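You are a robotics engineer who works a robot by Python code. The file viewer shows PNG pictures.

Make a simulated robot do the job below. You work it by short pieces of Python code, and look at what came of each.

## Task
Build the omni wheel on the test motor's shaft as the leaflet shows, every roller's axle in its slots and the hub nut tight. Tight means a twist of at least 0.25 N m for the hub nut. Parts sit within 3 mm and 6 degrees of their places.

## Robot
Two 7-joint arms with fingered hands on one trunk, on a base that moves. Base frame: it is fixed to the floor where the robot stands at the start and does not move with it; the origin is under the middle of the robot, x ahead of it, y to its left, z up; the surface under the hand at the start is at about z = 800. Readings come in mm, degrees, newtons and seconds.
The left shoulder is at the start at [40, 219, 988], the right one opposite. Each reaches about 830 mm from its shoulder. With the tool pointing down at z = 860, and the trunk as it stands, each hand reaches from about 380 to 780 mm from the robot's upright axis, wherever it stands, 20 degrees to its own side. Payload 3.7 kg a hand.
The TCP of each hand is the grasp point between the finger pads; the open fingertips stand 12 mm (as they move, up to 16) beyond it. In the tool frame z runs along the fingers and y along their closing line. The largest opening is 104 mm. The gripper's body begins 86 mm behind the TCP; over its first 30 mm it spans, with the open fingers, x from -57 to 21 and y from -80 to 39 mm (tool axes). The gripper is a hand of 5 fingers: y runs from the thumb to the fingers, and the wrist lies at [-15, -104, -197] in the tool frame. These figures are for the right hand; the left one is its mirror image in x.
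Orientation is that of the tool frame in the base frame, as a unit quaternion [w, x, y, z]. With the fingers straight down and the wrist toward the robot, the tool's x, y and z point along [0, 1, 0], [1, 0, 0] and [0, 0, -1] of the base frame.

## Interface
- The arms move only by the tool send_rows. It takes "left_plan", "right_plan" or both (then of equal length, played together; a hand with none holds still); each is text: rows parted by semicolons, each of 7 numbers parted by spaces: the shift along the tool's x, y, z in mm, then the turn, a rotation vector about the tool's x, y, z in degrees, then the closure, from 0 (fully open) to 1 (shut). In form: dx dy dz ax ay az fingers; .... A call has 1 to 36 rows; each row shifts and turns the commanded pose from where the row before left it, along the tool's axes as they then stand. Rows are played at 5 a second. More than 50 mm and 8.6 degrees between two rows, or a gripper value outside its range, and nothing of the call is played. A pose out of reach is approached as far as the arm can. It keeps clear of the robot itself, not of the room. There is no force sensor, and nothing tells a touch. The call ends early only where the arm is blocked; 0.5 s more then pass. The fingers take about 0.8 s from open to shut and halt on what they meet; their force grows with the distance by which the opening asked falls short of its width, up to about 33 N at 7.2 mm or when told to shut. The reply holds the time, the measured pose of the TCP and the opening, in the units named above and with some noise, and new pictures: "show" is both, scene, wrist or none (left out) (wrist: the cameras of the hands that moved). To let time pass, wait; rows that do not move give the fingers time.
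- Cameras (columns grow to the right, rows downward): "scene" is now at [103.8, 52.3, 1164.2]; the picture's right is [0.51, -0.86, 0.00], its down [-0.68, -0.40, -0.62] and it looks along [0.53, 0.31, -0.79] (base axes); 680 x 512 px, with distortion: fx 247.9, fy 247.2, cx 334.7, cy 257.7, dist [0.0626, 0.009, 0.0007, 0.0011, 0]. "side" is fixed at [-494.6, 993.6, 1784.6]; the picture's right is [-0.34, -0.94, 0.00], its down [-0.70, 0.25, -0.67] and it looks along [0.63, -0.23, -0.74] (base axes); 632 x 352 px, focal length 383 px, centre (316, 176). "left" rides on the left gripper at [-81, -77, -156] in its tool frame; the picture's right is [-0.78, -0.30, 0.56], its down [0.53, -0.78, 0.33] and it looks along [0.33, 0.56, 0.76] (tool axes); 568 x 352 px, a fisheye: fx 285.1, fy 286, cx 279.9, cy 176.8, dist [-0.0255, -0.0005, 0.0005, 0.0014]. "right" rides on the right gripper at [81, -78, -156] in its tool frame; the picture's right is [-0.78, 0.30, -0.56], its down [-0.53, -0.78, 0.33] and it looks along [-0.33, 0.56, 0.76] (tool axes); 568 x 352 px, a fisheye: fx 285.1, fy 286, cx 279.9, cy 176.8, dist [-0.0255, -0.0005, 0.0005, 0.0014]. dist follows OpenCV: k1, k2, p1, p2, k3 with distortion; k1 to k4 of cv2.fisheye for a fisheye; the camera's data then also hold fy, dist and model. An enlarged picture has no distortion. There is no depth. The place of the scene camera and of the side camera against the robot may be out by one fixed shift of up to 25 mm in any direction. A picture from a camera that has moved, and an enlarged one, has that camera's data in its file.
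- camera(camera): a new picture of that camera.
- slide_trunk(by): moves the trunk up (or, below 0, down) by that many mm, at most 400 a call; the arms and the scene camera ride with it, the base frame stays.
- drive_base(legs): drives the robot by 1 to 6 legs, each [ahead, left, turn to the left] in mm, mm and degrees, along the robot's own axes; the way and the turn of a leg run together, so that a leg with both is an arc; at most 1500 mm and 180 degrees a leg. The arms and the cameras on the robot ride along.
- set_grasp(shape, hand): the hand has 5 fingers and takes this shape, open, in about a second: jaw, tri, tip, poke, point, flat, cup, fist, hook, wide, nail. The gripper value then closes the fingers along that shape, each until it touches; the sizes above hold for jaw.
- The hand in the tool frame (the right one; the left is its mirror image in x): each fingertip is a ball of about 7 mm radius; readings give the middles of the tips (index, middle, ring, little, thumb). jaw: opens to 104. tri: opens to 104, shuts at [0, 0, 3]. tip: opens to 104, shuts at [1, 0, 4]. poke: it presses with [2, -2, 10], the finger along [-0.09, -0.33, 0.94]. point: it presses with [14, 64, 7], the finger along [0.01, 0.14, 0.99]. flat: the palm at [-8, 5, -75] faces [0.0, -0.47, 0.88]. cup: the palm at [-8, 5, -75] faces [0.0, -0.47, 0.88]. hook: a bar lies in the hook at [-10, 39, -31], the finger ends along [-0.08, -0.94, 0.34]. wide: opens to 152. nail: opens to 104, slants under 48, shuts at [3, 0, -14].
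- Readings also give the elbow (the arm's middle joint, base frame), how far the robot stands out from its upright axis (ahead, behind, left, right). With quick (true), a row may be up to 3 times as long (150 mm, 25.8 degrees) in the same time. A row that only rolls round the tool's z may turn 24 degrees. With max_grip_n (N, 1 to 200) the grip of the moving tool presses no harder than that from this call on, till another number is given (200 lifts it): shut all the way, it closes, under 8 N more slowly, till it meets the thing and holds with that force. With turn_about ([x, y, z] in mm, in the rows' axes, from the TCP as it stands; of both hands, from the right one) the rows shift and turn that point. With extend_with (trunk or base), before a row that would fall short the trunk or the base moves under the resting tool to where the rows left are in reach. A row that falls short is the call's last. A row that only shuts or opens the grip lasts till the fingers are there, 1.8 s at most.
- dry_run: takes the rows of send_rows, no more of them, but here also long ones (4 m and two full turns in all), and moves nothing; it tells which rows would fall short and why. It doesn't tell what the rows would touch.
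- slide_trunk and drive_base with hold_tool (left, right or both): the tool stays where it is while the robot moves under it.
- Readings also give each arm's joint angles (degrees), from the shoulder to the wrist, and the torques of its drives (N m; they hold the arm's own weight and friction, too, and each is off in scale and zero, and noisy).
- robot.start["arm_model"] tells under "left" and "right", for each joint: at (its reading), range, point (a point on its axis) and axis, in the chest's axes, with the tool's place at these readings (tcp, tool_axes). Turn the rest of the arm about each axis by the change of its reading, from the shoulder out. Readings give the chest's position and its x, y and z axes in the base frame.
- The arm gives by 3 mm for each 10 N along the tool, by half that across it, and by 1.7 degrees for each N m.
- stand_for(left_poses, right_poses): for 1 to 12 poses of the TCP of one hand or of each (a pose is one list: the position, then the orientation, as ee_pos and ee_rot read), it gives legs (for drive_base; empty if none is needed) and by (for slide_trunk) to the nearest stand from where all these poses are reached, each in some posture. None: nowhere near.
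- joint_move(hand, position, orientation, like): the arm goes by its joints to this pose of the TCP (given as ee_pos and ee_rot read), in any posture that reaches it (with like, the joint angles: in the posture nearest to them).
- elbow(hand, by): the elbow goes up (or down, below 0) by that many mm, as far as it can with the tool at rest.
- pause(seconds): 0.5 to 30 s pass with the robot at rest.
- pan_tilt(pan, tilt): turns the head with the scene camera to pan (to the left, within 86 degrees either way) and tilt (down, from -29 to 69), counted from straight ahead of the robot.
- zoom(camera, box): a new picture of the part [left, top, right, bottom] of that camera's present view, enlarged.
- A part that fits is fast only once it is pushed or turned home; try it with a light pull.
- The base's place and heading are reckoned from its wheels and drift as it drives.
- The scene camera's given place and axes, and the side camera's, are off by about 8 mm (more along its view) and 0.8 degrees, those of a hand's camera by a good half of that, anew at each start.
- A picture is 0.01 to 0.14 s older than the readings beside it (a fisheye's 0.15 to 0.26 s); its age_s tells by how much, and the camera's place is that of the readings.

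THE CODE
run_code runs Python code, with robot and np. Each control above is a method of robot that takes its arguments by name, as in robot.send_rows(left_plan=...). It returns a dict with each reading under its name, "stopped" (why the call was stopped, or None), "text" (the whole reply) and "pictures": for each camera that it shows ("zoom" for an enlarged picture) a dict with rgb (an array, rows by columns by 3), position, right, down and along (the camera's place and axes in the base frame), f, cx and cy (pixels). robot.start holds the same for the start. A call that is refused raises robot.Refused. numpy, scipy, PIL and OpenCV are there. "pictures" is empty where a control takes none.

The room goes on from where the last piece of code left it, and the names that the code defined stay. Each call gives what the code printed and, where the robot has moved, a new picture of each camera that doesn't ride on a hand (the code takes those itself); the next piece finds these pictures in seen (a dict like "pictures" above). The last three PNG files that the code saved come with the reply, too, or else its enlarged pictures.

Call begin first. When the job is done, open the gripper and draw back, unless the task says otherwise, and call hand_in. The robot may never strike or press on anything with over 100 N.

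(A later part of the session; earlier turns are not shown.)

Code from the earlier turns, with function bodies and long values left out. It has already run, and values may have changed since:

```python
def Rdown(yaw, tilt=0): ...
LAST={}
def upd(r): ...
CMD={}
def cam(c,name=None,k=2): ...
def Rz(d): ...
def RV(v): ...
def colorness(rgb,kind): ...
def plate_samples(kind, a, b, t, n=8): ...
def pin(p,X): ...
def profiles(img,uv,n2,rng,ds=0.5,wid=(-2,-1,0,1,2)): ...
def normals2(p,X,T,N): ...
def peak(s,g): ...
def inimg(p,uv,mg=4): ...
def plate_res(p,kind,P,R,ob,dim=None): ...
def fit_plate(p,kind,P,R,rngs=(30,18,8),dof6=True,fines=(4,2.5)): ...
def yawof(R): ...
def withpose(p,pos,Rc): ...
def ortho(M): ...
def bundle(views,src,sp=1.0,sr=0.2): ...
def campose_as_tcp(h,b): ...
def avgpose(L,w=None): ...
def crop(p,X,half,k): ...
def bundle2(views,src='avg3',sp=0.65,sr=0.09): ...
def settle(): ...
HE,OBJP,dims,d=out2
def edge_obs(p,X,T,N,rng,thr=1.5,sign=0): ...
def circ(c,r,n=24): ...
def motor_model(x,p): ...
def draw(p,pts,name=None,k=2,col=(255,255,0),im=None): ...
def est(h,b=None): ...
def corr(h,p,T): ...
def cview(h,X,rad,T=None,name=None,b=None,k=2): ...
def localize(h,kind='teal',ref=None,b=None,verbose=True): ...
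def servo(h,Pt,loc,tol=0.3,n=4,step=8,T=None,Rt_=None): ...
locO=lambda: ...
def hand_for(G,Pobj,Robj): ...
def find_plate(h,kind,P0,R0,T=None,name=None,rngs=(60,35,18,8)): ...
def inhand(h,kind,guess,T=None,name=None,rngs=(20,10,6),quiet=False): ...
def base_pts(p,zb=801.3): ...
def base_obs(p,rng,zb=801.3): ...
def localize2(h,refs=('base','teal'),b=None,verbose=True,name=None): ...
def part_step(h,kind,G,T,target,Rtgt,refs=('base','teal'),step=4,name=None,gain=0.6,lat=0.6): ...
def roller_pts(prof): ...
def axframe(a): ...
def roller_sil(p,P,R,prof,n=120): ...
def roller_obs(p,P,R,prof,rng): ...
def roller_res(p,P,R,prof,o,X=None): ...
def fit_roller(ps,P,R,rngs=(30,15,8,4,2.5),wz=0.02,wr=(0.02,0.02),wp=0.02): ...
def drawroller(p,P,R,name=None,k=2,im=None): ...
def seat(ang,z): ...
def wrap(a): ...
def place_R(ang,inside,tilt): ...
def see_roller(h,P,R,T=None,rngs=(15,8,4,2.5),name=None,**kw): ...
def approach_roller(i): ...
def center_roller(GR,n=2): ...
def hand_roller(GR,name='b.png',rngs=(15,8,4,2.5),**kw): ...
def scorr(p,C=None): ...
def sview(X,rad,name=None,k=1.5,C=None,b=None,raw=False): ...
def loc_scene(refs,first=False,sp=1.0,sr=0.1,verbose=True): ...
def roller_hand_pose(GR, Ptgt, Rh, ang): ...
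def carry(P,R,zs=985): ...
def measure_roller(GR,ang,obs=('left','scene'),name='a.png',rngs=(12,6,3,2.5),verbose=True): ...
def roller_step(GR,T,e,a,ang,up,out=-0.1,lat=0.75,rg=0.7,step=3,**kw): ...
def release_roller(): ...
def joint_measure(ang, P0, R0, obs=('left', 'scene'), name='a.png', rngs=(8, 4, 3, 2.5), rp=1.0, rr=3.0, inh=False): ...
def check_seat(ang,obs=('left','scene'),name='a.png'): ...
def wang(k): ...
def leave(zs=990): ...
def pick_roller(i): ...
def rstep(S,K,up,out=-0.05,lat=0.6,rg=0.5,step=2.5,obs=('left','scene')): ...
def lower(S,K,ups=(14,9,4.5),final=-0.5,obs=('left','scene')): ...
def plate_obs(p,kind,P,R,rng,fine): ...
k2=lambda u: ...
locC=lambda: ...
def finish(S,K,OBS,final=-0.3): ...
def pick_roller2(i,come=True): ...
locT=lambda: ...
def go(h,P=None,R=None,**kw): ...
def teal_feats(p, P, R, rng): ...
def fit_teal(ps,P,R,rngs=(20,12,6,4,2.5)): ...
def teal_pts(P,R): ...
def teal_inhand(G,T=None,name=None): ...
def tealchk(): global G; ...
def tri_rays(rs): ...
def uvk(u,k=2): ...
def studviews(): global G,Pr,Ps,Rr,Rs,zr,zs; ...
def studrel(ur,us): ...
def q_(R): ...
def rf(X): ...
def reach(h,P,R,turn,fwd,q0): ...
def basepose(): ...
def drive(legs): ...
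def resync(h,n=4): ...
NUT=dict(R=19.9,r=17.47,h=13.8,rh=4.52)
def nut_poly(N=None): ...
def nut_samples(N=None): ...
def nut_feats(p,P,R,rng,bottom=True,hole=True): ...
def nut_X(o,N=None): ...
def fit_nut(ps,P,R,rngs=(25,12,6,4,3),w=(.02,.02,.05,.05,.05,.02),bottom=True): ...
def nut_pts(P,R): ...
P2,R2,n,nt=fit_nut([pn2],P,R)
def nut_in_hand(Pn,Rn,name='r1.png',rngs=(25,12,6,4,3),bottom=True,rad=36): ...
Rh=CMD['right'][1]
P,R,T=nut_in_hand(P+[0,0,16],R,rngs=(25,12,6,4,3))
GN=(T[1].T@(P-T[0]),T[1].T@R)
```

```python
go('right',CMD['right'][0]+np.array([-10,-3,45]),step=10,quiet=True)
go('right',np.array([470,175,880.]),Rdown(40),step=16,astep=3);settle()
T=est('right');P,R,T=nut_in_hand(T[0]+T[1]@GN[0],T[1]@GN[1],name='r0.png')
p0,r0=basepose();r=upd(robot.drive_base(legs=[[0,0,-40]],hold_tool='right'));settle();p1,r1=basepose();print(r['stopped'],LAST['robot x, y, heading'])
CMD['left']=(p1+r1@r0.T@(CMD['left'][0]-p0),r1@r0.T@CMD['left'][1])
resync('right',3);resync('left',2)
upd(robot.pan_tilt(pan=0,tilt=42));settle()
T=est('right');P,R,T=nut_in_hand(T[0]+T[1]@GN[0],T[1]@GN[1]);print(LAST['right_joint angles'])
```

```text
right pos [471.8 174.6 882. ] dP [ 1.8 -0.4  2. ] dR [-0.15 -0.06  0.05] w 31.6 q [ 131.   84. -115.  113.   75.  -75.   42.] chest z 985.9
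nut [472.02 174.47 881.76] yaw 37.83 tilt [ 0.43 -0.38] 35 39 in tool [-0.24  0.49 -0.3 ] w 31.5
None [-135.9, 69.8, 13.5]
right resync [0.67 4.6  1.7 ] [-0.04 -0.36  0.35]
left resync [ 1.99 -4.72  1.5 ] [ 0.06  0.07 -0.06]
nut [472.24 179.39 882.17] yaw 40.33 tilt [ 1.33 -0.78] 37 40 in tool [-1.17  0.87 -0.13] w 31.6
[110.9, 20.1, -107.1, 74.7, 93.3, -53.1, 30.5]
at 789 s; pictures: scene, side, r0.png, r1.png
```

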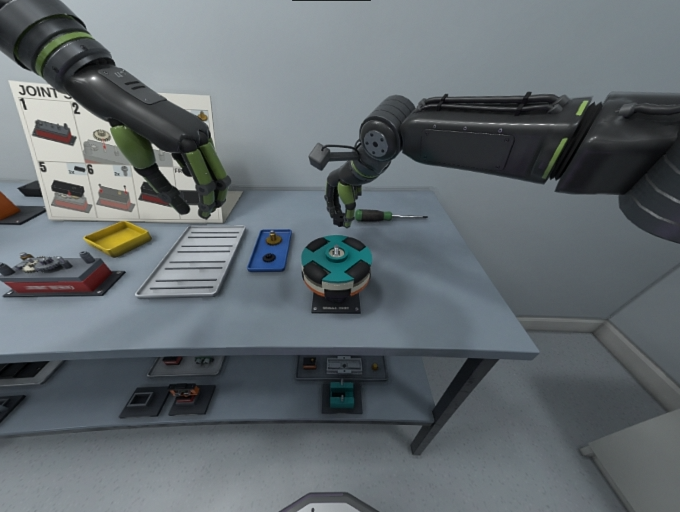

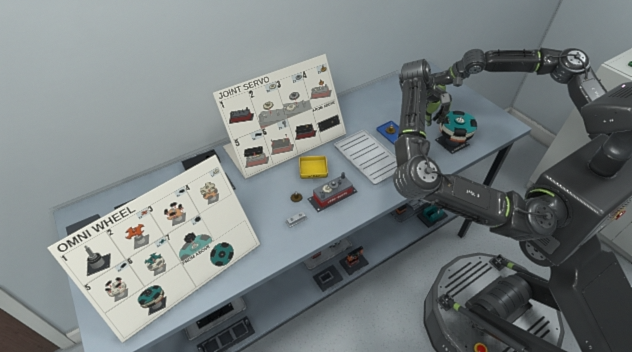

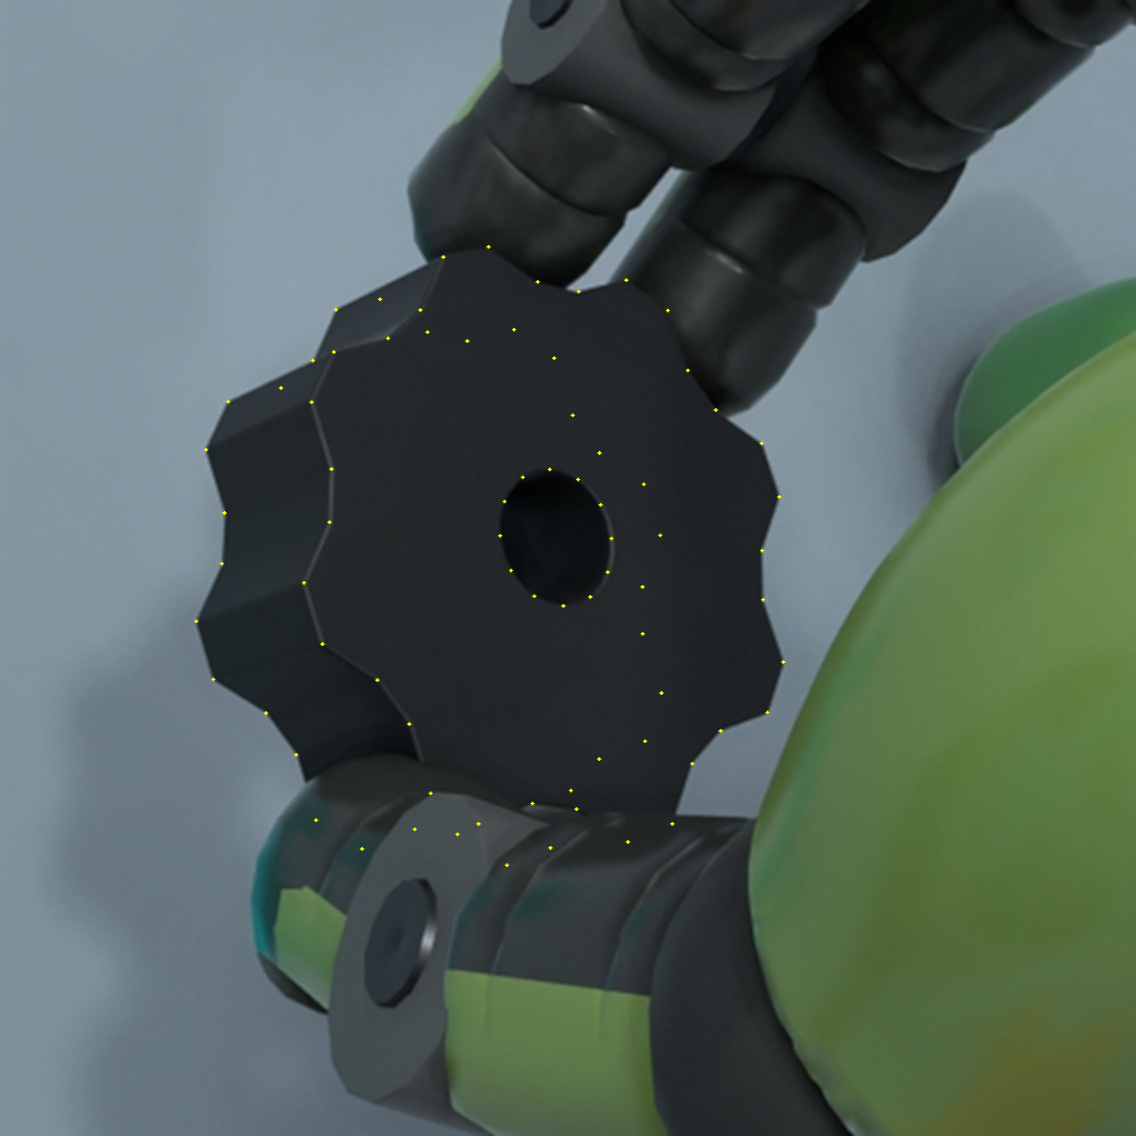

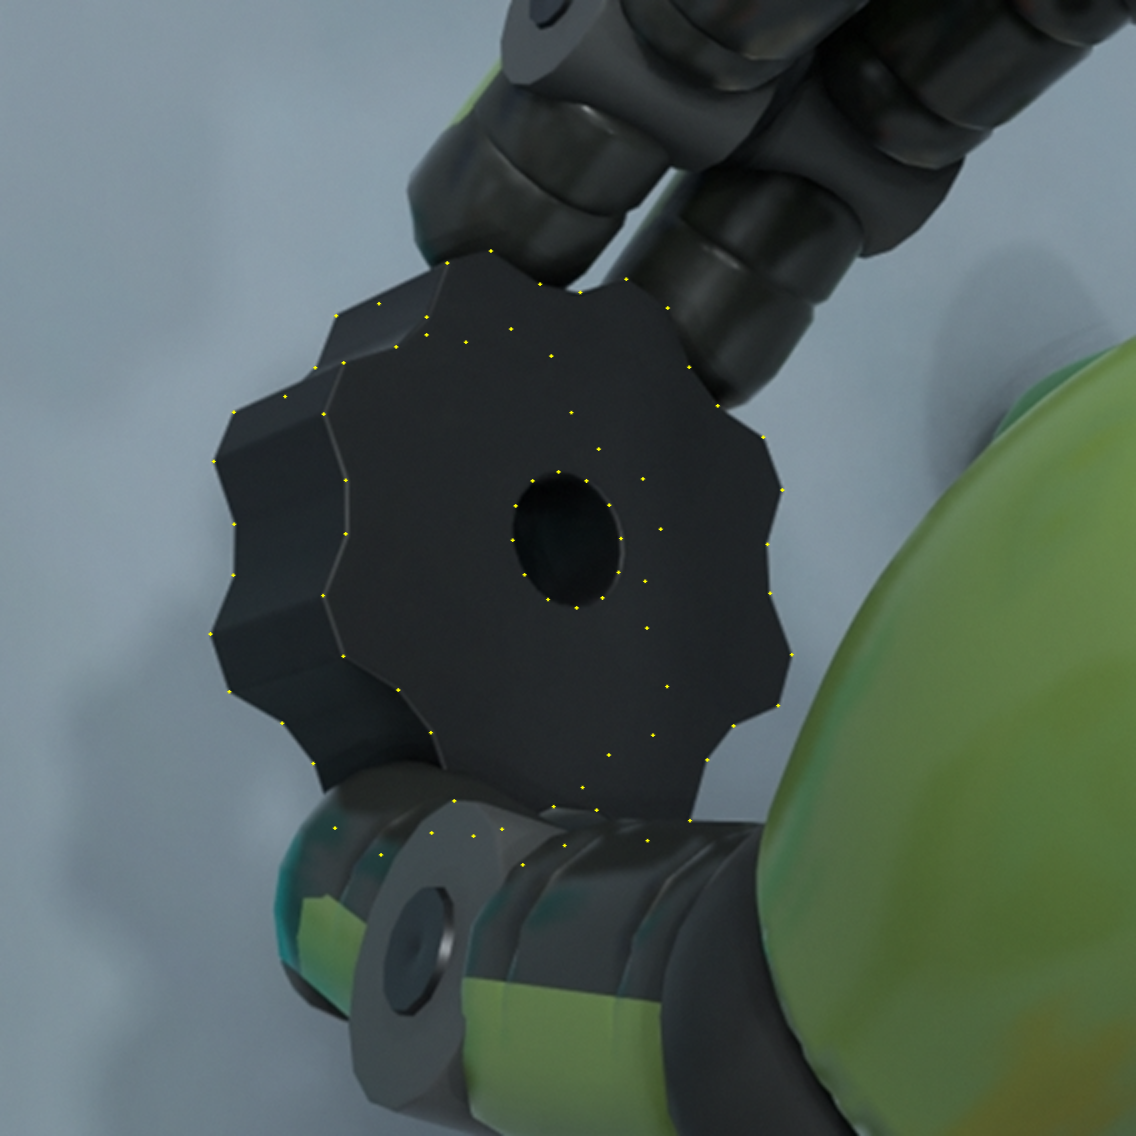

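```python
go('right',np.array([430,170,965.]),Rdown(55),step=14,astep=3,quiet=True)
go('right',np.array([317,156,965.]),Rdown(100),step=14,astep=4);settle()
T=est('right');P,R,T=nut_in_hand(T[0]+T[1]@GN[0],T[1]@GN[1],name='r0.png')
pr=cview('right',OBJP['teal'][0],70,T);Pr,Rr,n,nt=fit_teal([pr],*OBJP['teal'],rngs=(40,25,12,6,4,2.5));print('right',Pr,yawof(Rr),np.degrees(Rr[:2,2]),n,nt);draw(pr,teal_pts(Pr,Rr),'r1.png')
ps=sview(OBJP['teal'][0],70);Ps,Rs,n,nt=fit_teal([ps],*OBJP['teal'],rngs=(40,25,12,6,4,2.5));print('scene',Ps,yawof(Rs),np.degrees(Rs[:2,2]),n,nt);draw(ps,teal_pts(Ps,Rs),'s1.png')
print(LAST['right_joint angles'])
```

```text
right pos [318.4 153.8 965. ] dP [ 1.4 -2.2  0. ] dR [-0.14  0.33 -0.24] w 31.9 q [108.  30. -85.  87. 122. -72. -27.] chest z 989.5
nut [318.38 155.28 965.37] yaw 98.22 tilt [1.61 0.64] 35 40 in tool [-0.74  0.53 -0.39] w 31.9
right [316.01 156.79 902.45] -30.02160391182759 [-0.09 -0.11] 95 96
scene [317.31 156.34 901.51] -30.087040614175585 [-0.25 -0.04] 139 143
[108.5, 30.2, -84.7, 87.0, 122.3, -72.1, -27.1]
at 795 s; pictures: scene, side, r0.png, r1.png, s1.png
```

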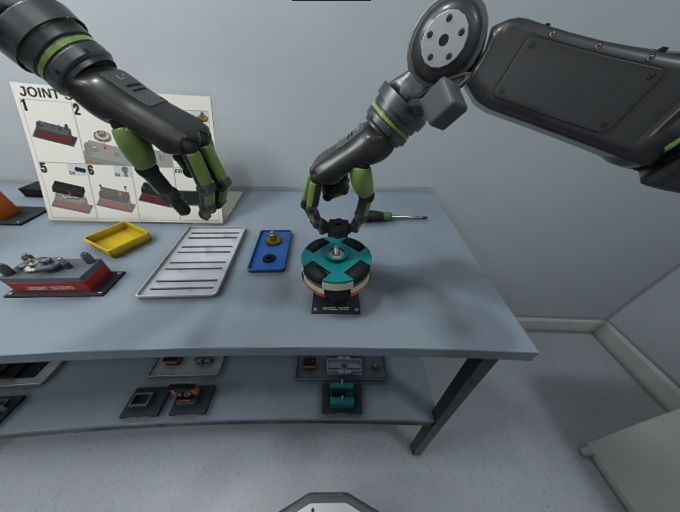

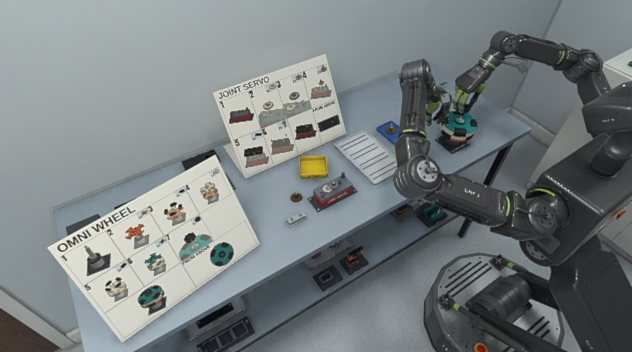

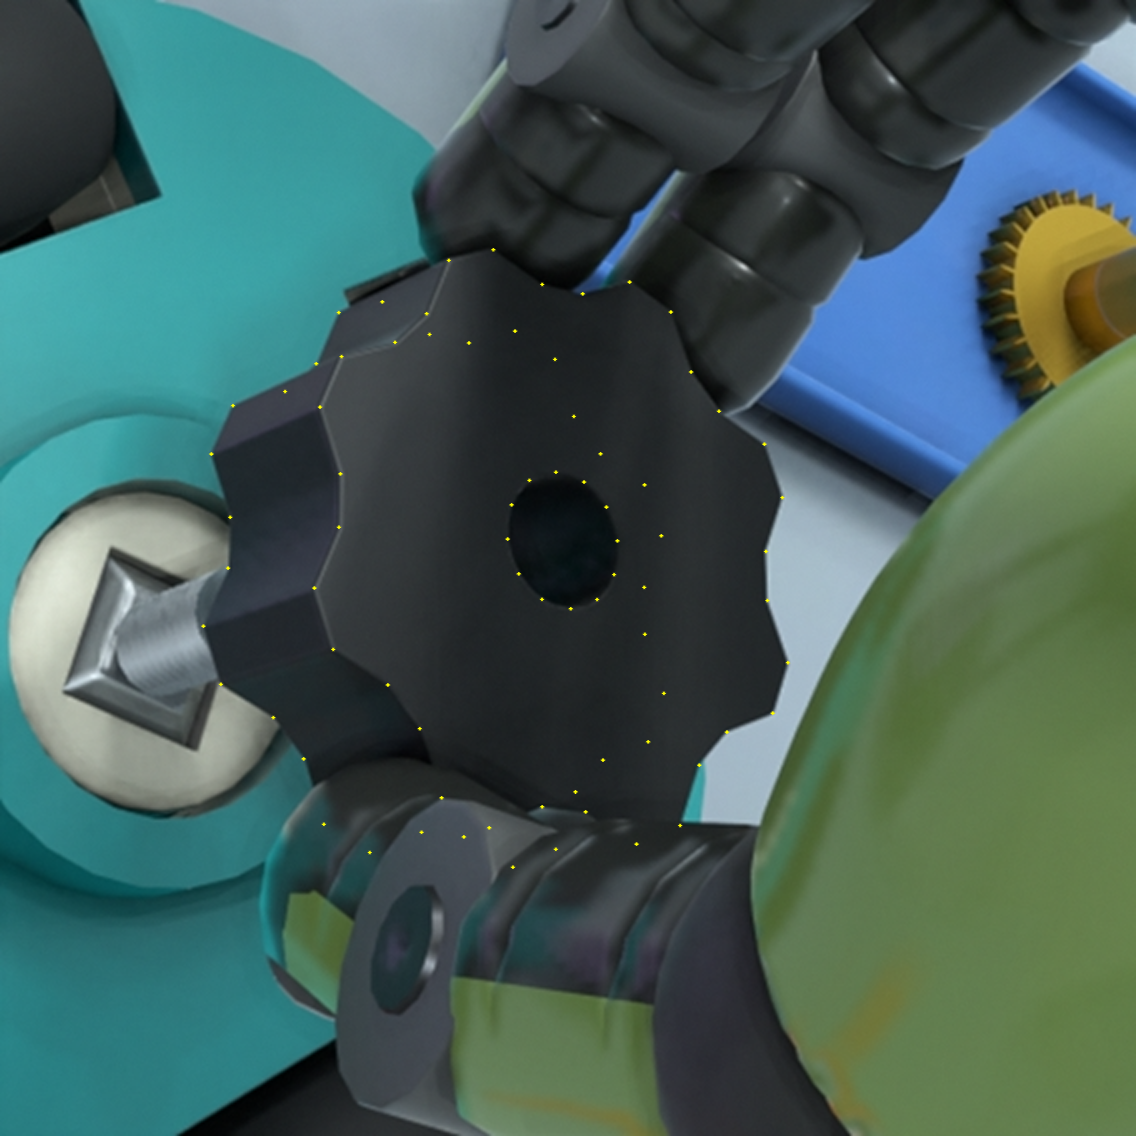

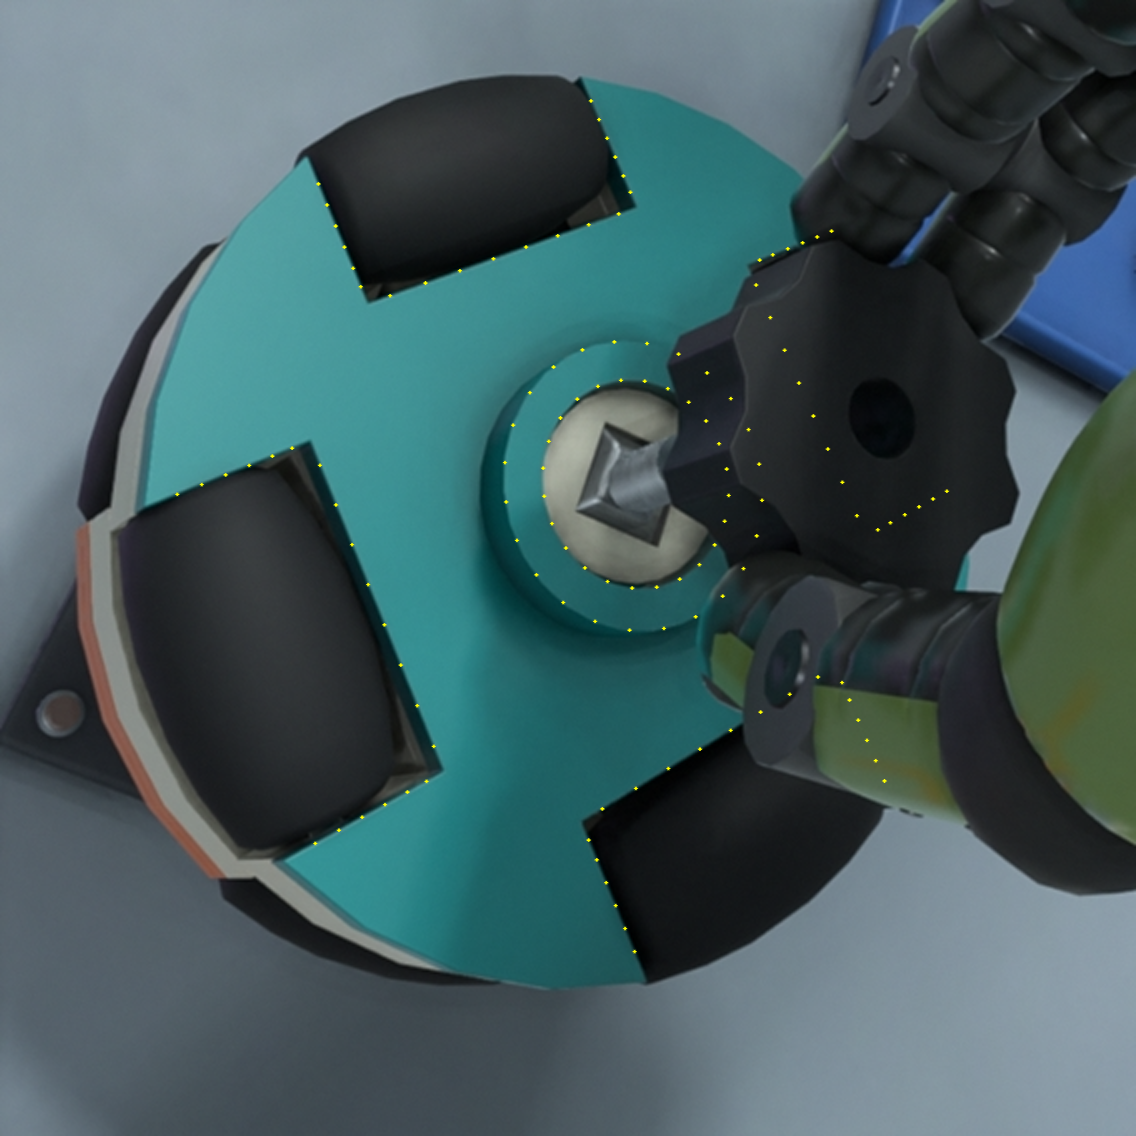

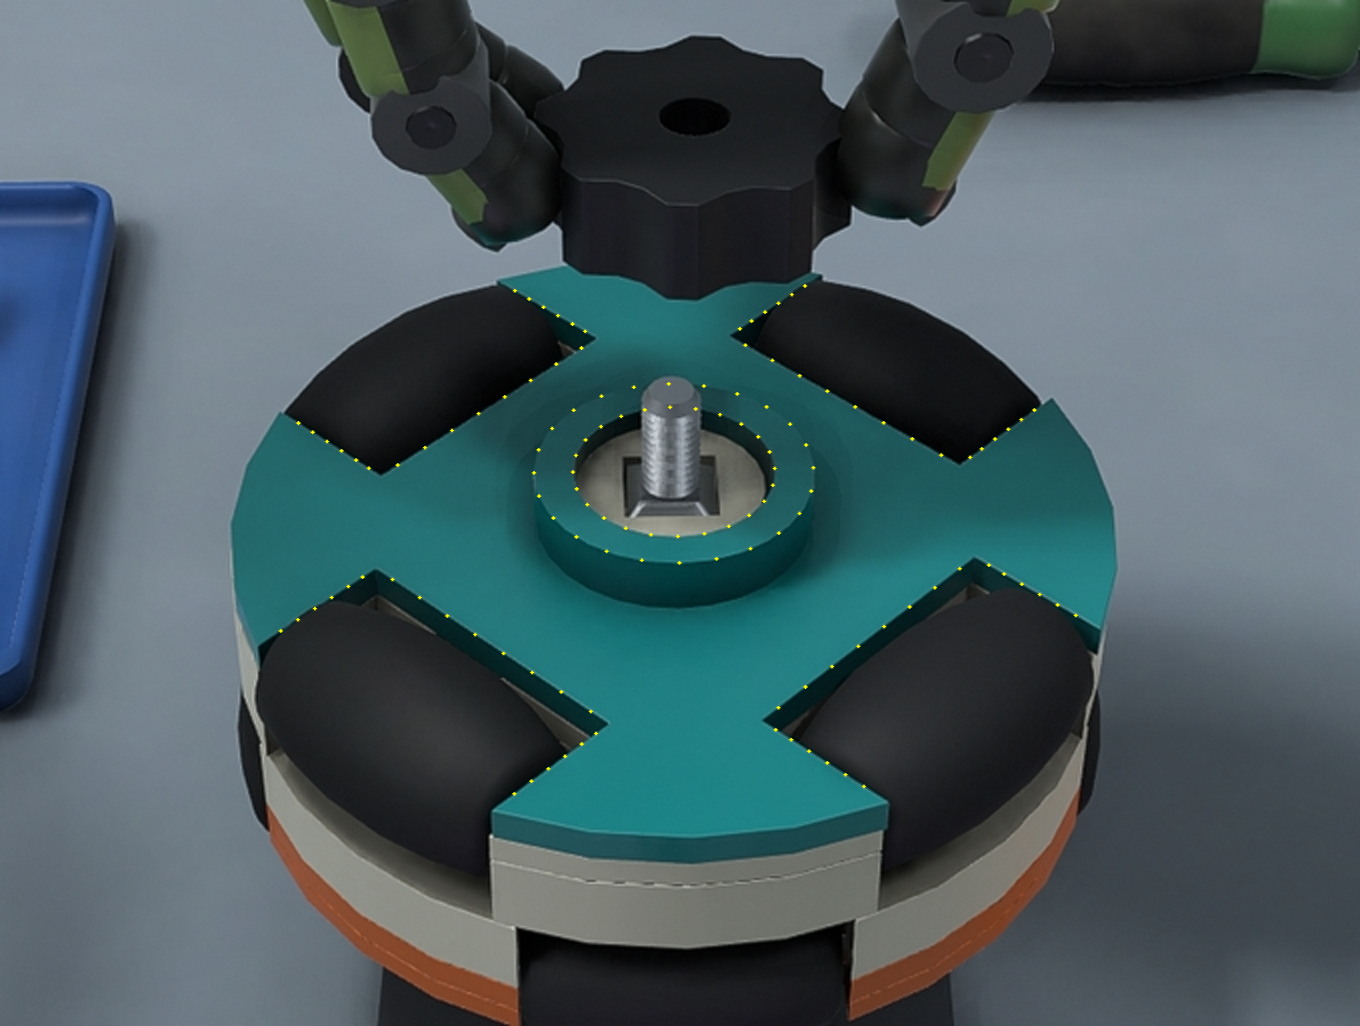

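```python
def xf(p,A,t):
    q=dict(p)
    for k in ('right','down','along'): q[k]=A@np.array(p[k])
    q['position']=A@np.array(p['position'])+t;return q
def wheelview(c,Xn=None,rad=30,rngs=(20,10,5,3,2.5),verbose=False):
    # pictures of camera c, put into the frame in which the teal cover has the pose OBJP['teal']
    b=cam(c);P0,R0=OBJP['teal'];T=None if c=='scene' else est(c,b)
    v=(lambda X,r:sview(X,r,b=b)) if c=='scene' else (lambda X,r:cview(c,X,r,T,b=b))
    p=v(P0+[0,0,5],64);P,R,n,nt=fit_teal([p],P0,R0,rngs);A=R0@R.T;t=P0-A@P
    if verbose: print(c,'teal',P,round(yawof(R),2),np.degrees(R[:2,2]),n,nt)
    return xf(p,A,t),(None if Xn is None else xf(v(Xn,rad),A,t)),(None if T is None else (A@T[0]+t,A@T[1]))
go('left',np.array([270,330,940.]),Rdown(-80),step=20,quiet=True)
GN=(T[1].T@(P-T[0]),T[1].T@R)
Ph,Rh=hand_for(GN,[316.3,157.0,948],Rz(yawof(R)))
go('right',CMD['right'][0]+(Ph-T[0]),Rh@T[1].T@CMD['right'][1],step=6,astep=1);settle()
V={c:wheelview(c,np.array([317,156.3,932.]),32,verbose=True) for c in ('right','scene','left')}
for c in V:
    Pn,Rn,n,nt=fit_nut([V[c][1]],[317,156.3,947.5],Rz(yawof(R)));print(c,Pn,yawof(Rn),np.degrees(Rn[:2,2]),n,nt)
    draw(V[c][1],np.r_[nut_pts(Pn,Rn),circ(np.array([317,156.38,923.6]),3,10)[0]],c[0]+'1.png')
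```

```text
right pos [314.9 155.8 947. ] dP [-0.03 -1.92 -0.61] dR [-0.18  0.38 -0.14] w 31.9 q [107.  32. -85.  91. 120. -69. -26.] chest z 988.9
right teal [315.9  156.73 902.87] -30.0 [ 0.07 -0.02] 82 82
scene teal [317.08 156.23 901.75] -30.12 [-0.24  0.  ] 115 117
left teal [316.57 156.79 902.55] -30.04 [-0.06 -0.04] 105 109
right [315.8  154.84 948.91] 96.66364376139306 [1.26 2.26] 24 38
scene [319.06 156.07 945.21] 98.1465518466827 [0.01 0.05] 43 45
left [321.07 148.15 941.76] 96.62332895606062 [-1.25  2.72] 17 29
at 798 s; pictures: scene, side, r1.png, s1.png, l1.png
```

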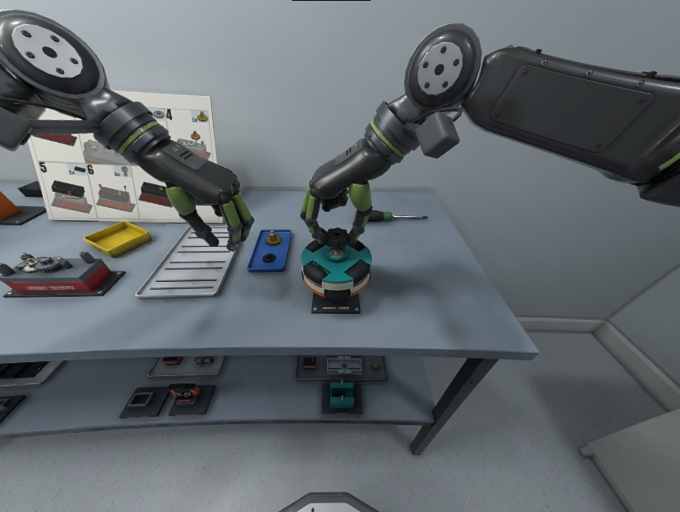

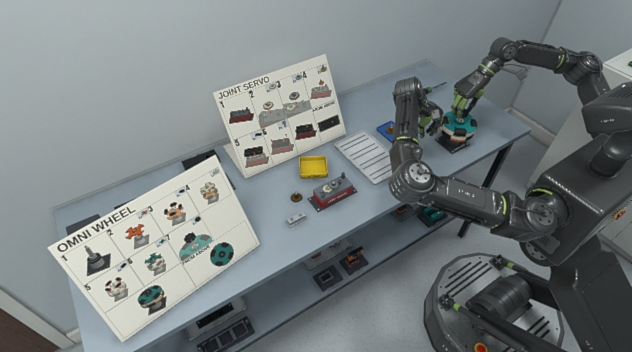

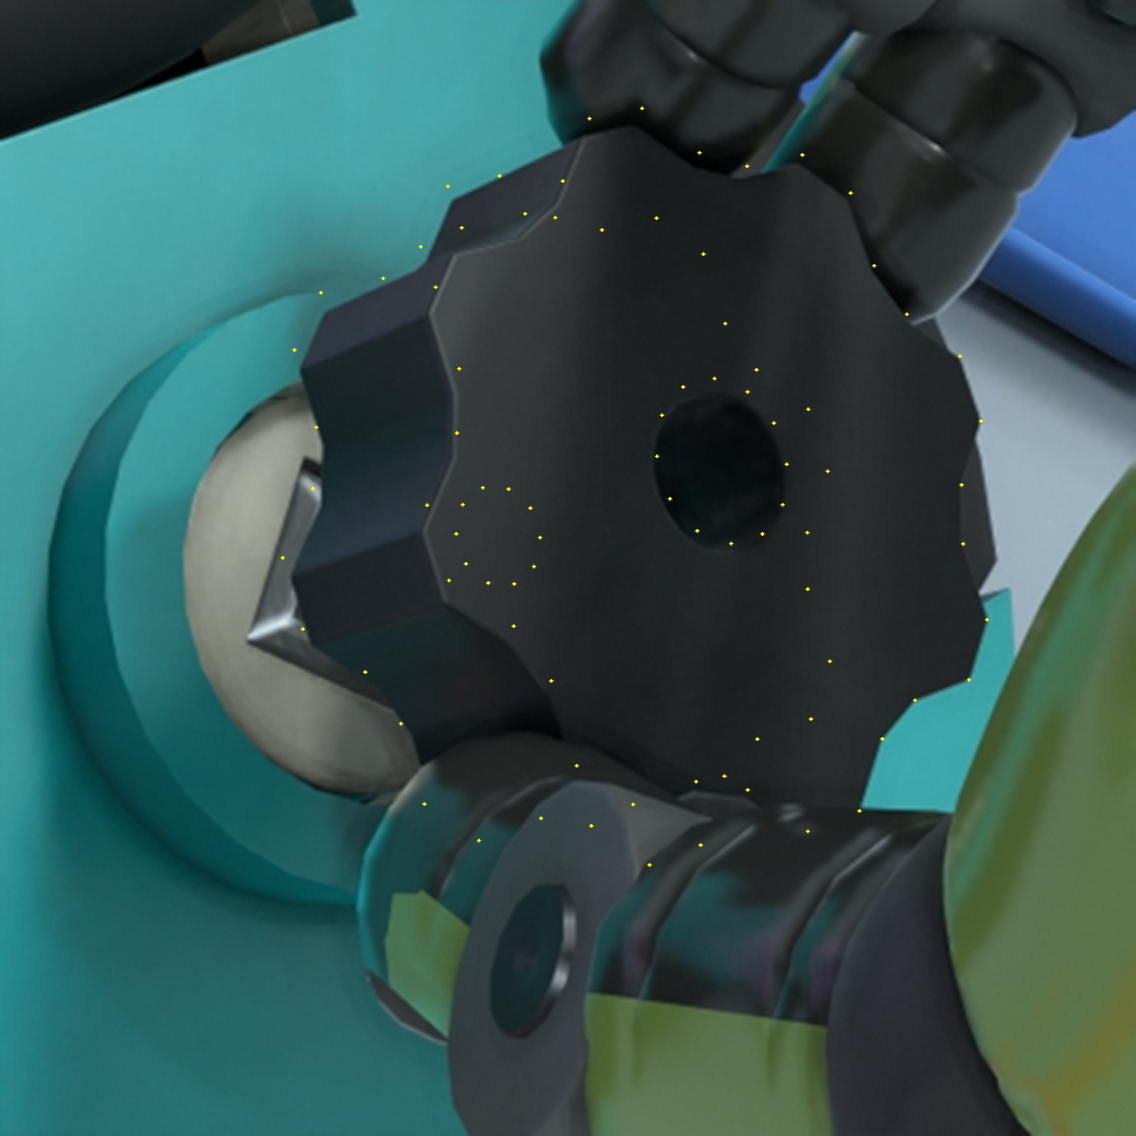

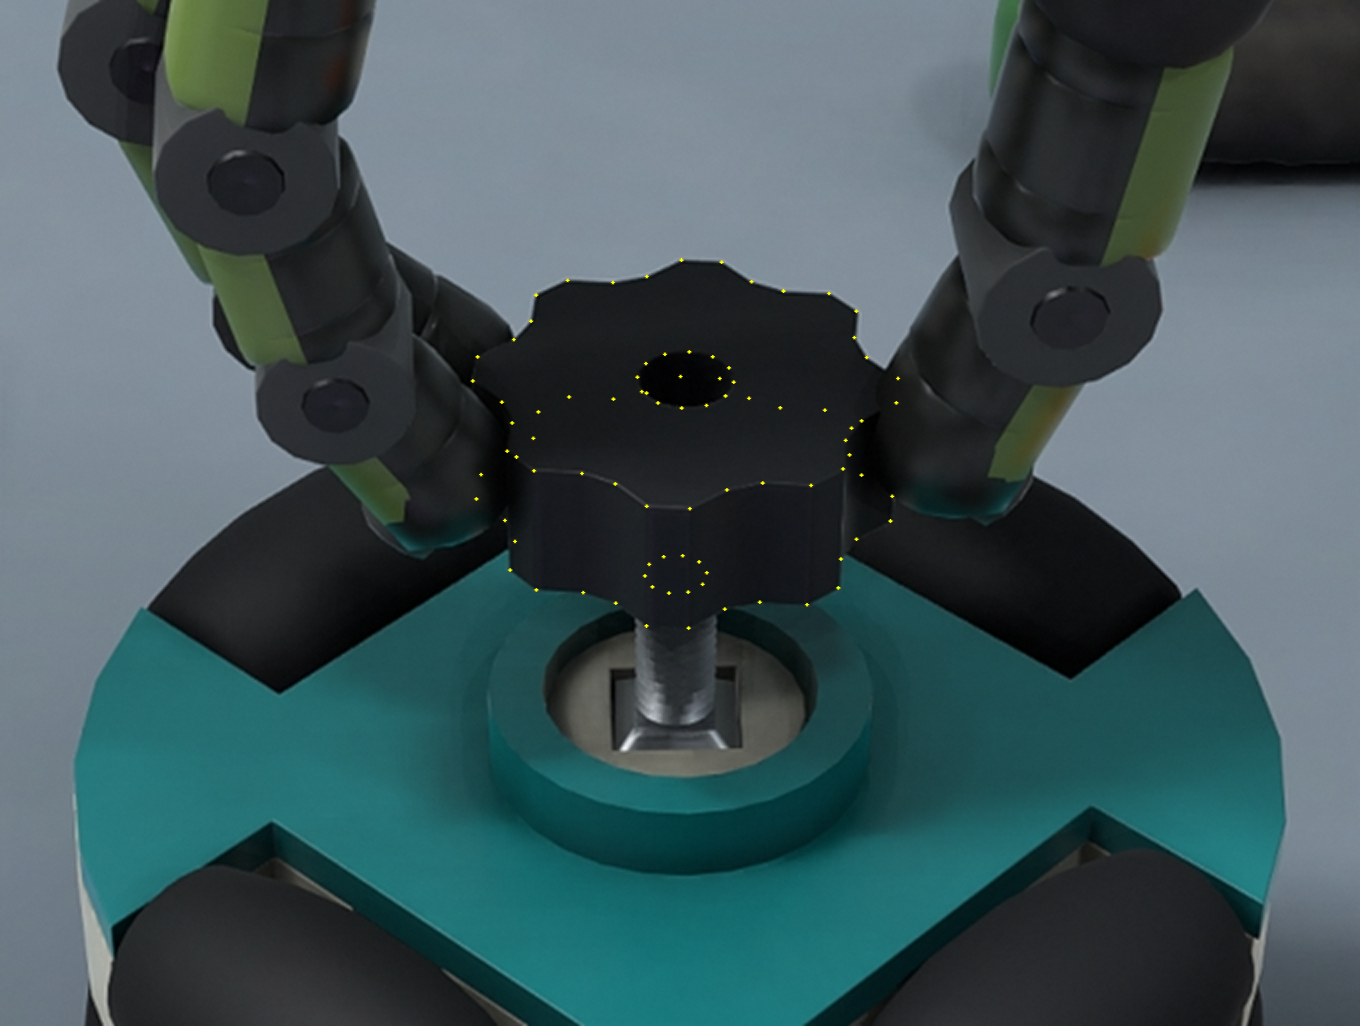

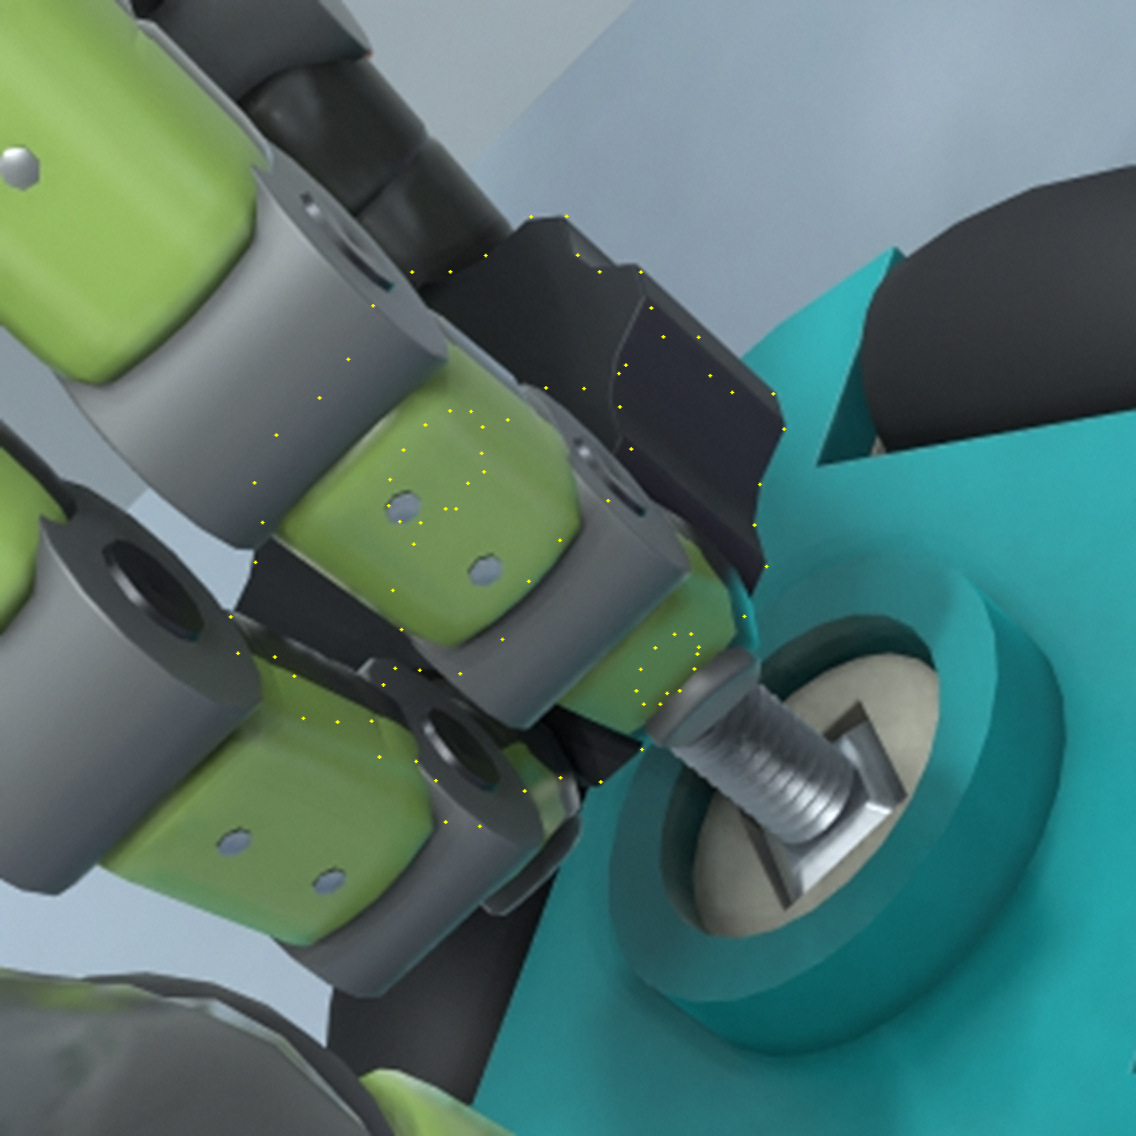

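```python
STUD=np.array([317.0,156.38,923.6])
def nutjoint(V,P,R,cams=('right','scene'),rngs=(12,8,5,4,3),show=True):
    Pn,Rn,n,nt=fit_nut([V[c][1] for c in cams],P,R,rngs);print('joint',cams,Pn,round(yawof(Rn),2),np.degrees(Rn[:2,2]),n,nt,'bottom-stud',Pn-NUT['h']*Rn[:,2]-STUD)
    if show:
        for c in V: draw(V[c][1],np.r_[nut_pts(Pn,Rn),circ(STUD,3,10)[0]],c[0]+'1.png')
    return Pn,Rn
Tc=V['right'][2];Pg,Rg=Tc[0]+Tc[1]@GN[0],Tc[1]@GN[1];print(Pg,yawof(Rg))
Pn,Rn,n,nt=fit_nut([V['right'][1]],Pg,Rg,(12,8,5,3));print(Pn,yawof(Rn),np.degrees(Rn[:2,2]),n,nt)
Pn,Rn=nutjoint(V,Pn,Rn,show=False)
Pn,Rn=nutjoint(V,Pn,Rn,cams=('right','scene','left'),rngs=(5,3))
```

```text
[317.48 156.08 945.84] 98.04343139290638
[317.56 156.17 945.62] 98.33996931282057 [ 0.31 -0.4 ] 31 39
joint ('right', 'scene') [316.94 155.6  946.87] 97.98 [0.79 0.17] 60 86 bottom-stud [-0.26 -0.82  9.47]
joint ('right', 'scene', 'left') [317.39 155.69 946.48] 97.95 [ 0.54 -0.09] 75 113 bottom-stud [ 0.26 -0.67  9.08]
at 798 s; pictures: r1.png, s1.png, l1.png
```

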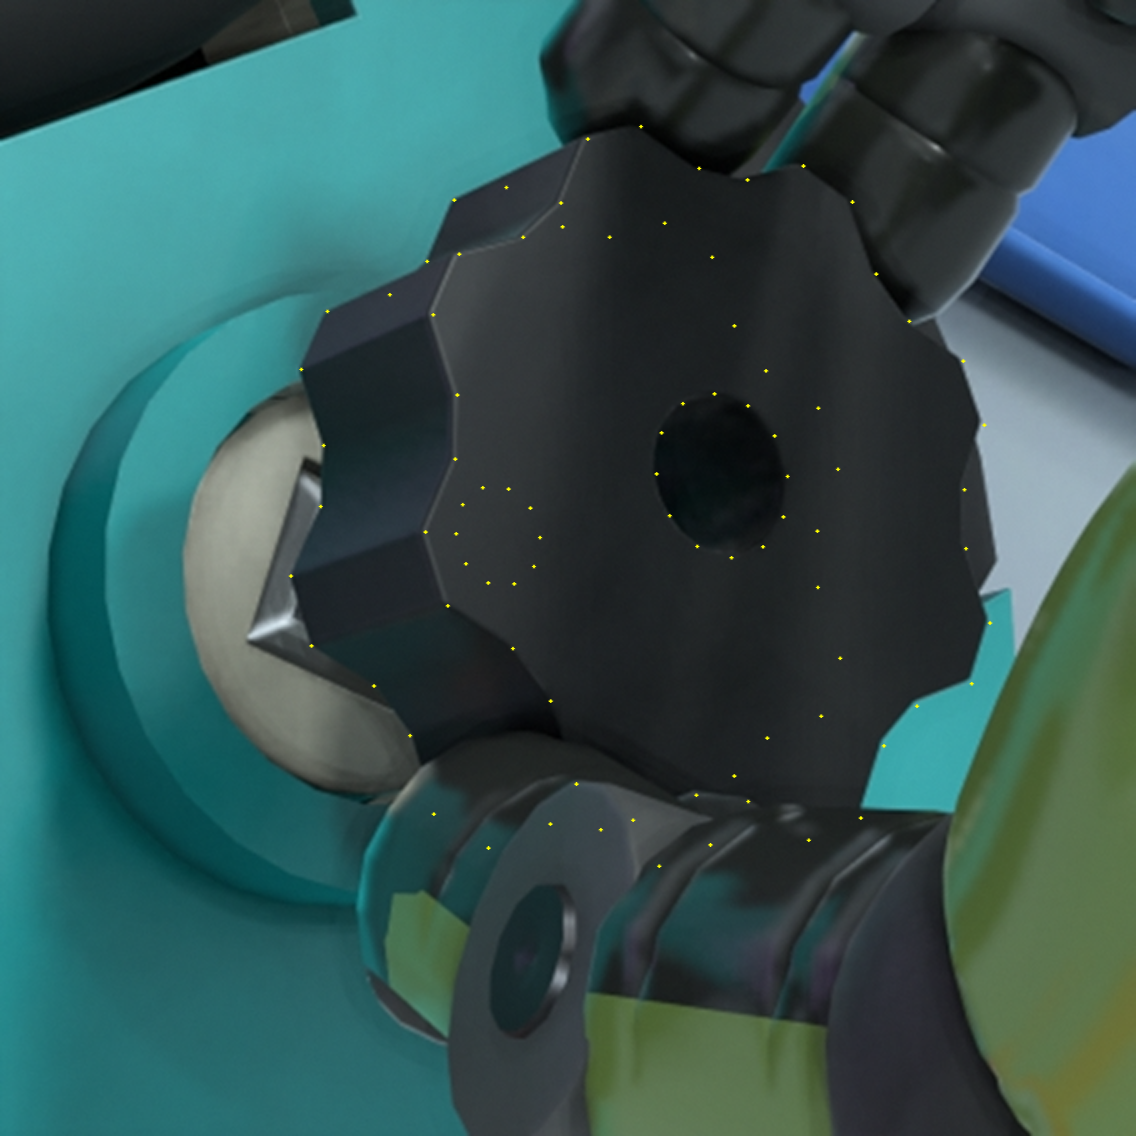

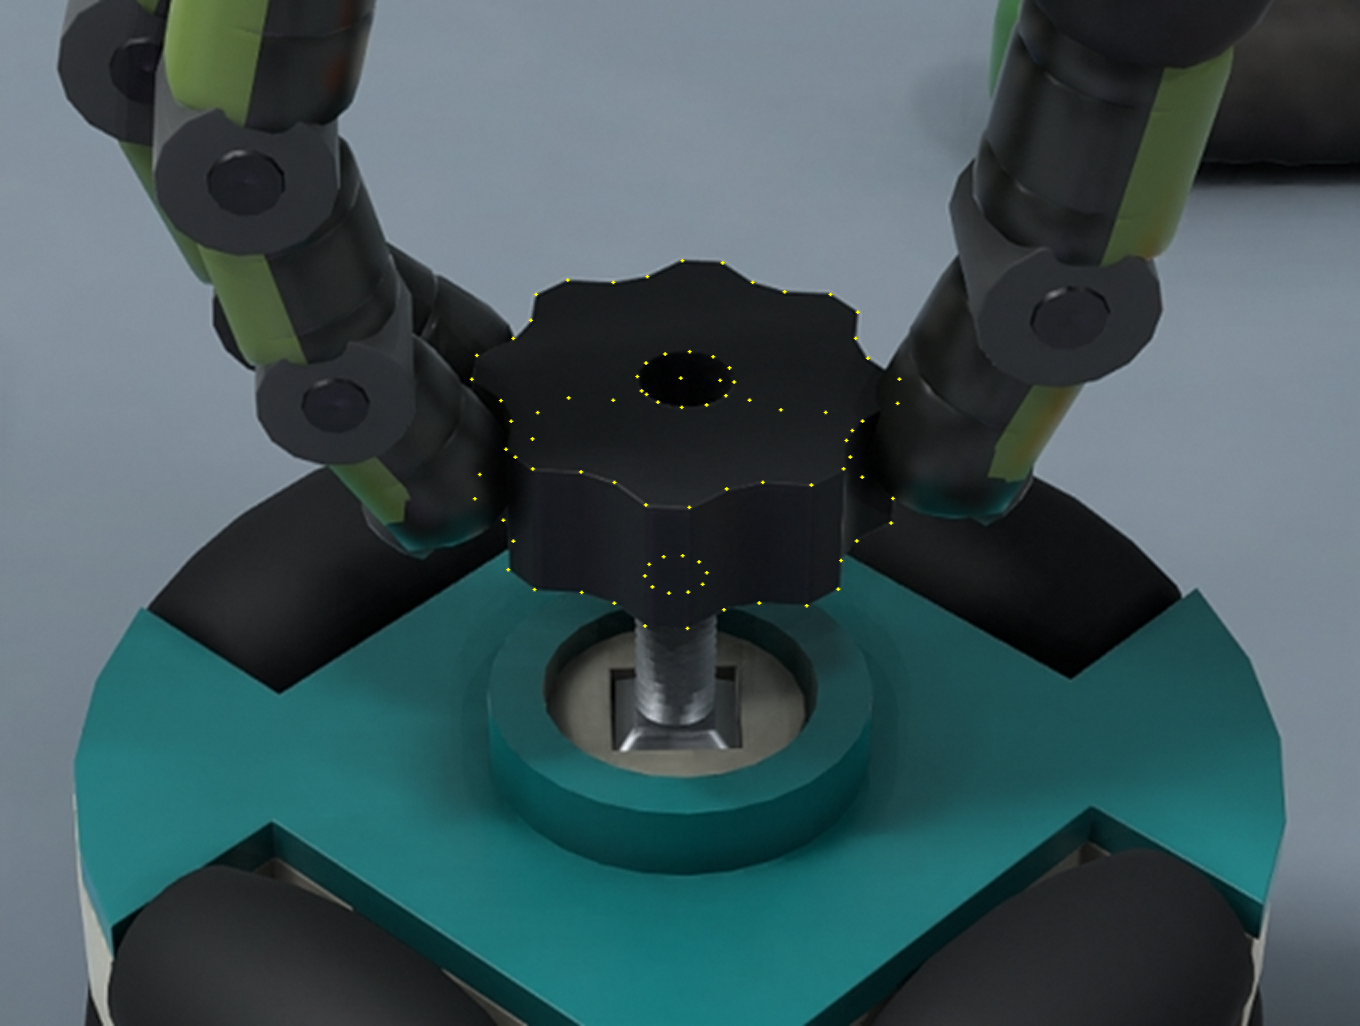

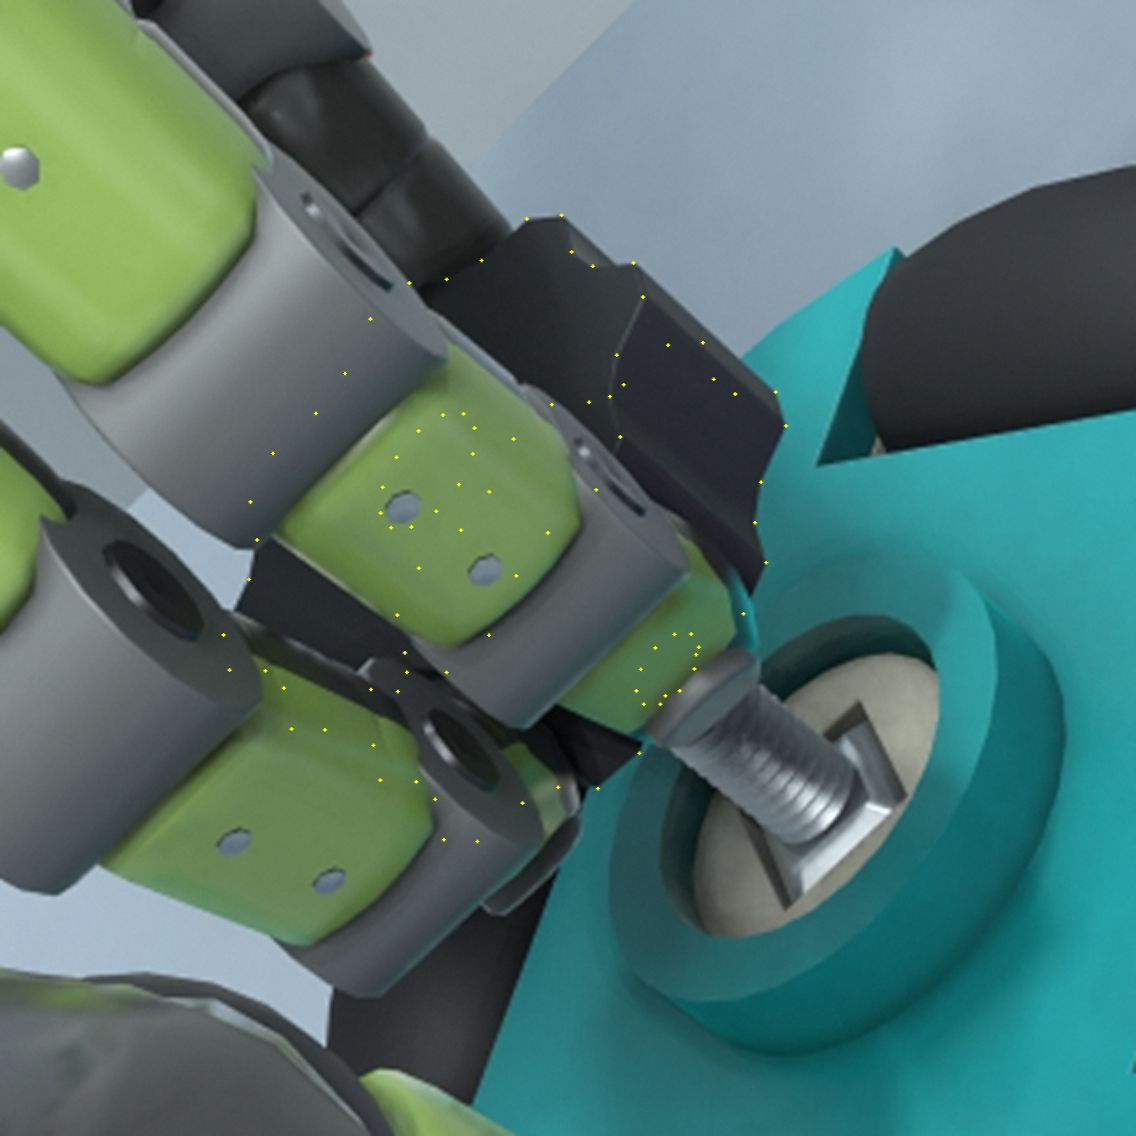

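```python
def nutmeas(cams=('right','scene','left'),show=True,guess=None):
    global V,GN,Tc,Pn,Rn
    T=est('right');Xn=T[0]+T[1]@GN[0]-[0,0,8] if guess is None else guess[0]-[0,0,8]
    V={c:wheelview(c,Xn,32) for c in cams}
    Tc=V['right'][2];Pg,Rg=(Tc[0]+Tc[1]@GN[0],Tc[1]@GN[1]) if guess is None else guess
    P1,R1,n,nt=fit_nut([V['right'][1]],Pg,Rg,(14,8,5,3));g=(Tc[1].T@(P1-Tc[0]),Tc[1].T@R1)
    print('right only',P1,round(yawof(R1),2),np.degrees(R1[:2,2]),n,nt,'in tool',g[0],'hand-cmd',Tc[0]-CMD['right'][0],'w',LAST['right_width'])
    if guess is None: GN=g
    Pn,Rn=nutjoint(V,P1,R1,cams=cams,rngs=(8,5,3),show=show);return Pn,Rn
go('right',CMD['right'][0]+np.array([-0.1,0.6,-7.8]),step=2,quiet=True);settle()
nutmeas()
```

```text
right only [317.1  156.96 938.34] 97.88 [ 0.89 -0.28] 34 38 in tool [-0.83  0.35 -0.63] hand-cmd [ 1.52 -1.84 -2.11] w 32.2
joint ('right', 'scene', 'left') [316.92 156.85 938.6 ] 97.56 [ 0.44 -0.09] 89 110 bottom-stud [-0.19  0.5   1.2 ]
at 800 s; pictures: scene, side, r1.png, s1.png, l1.png
```

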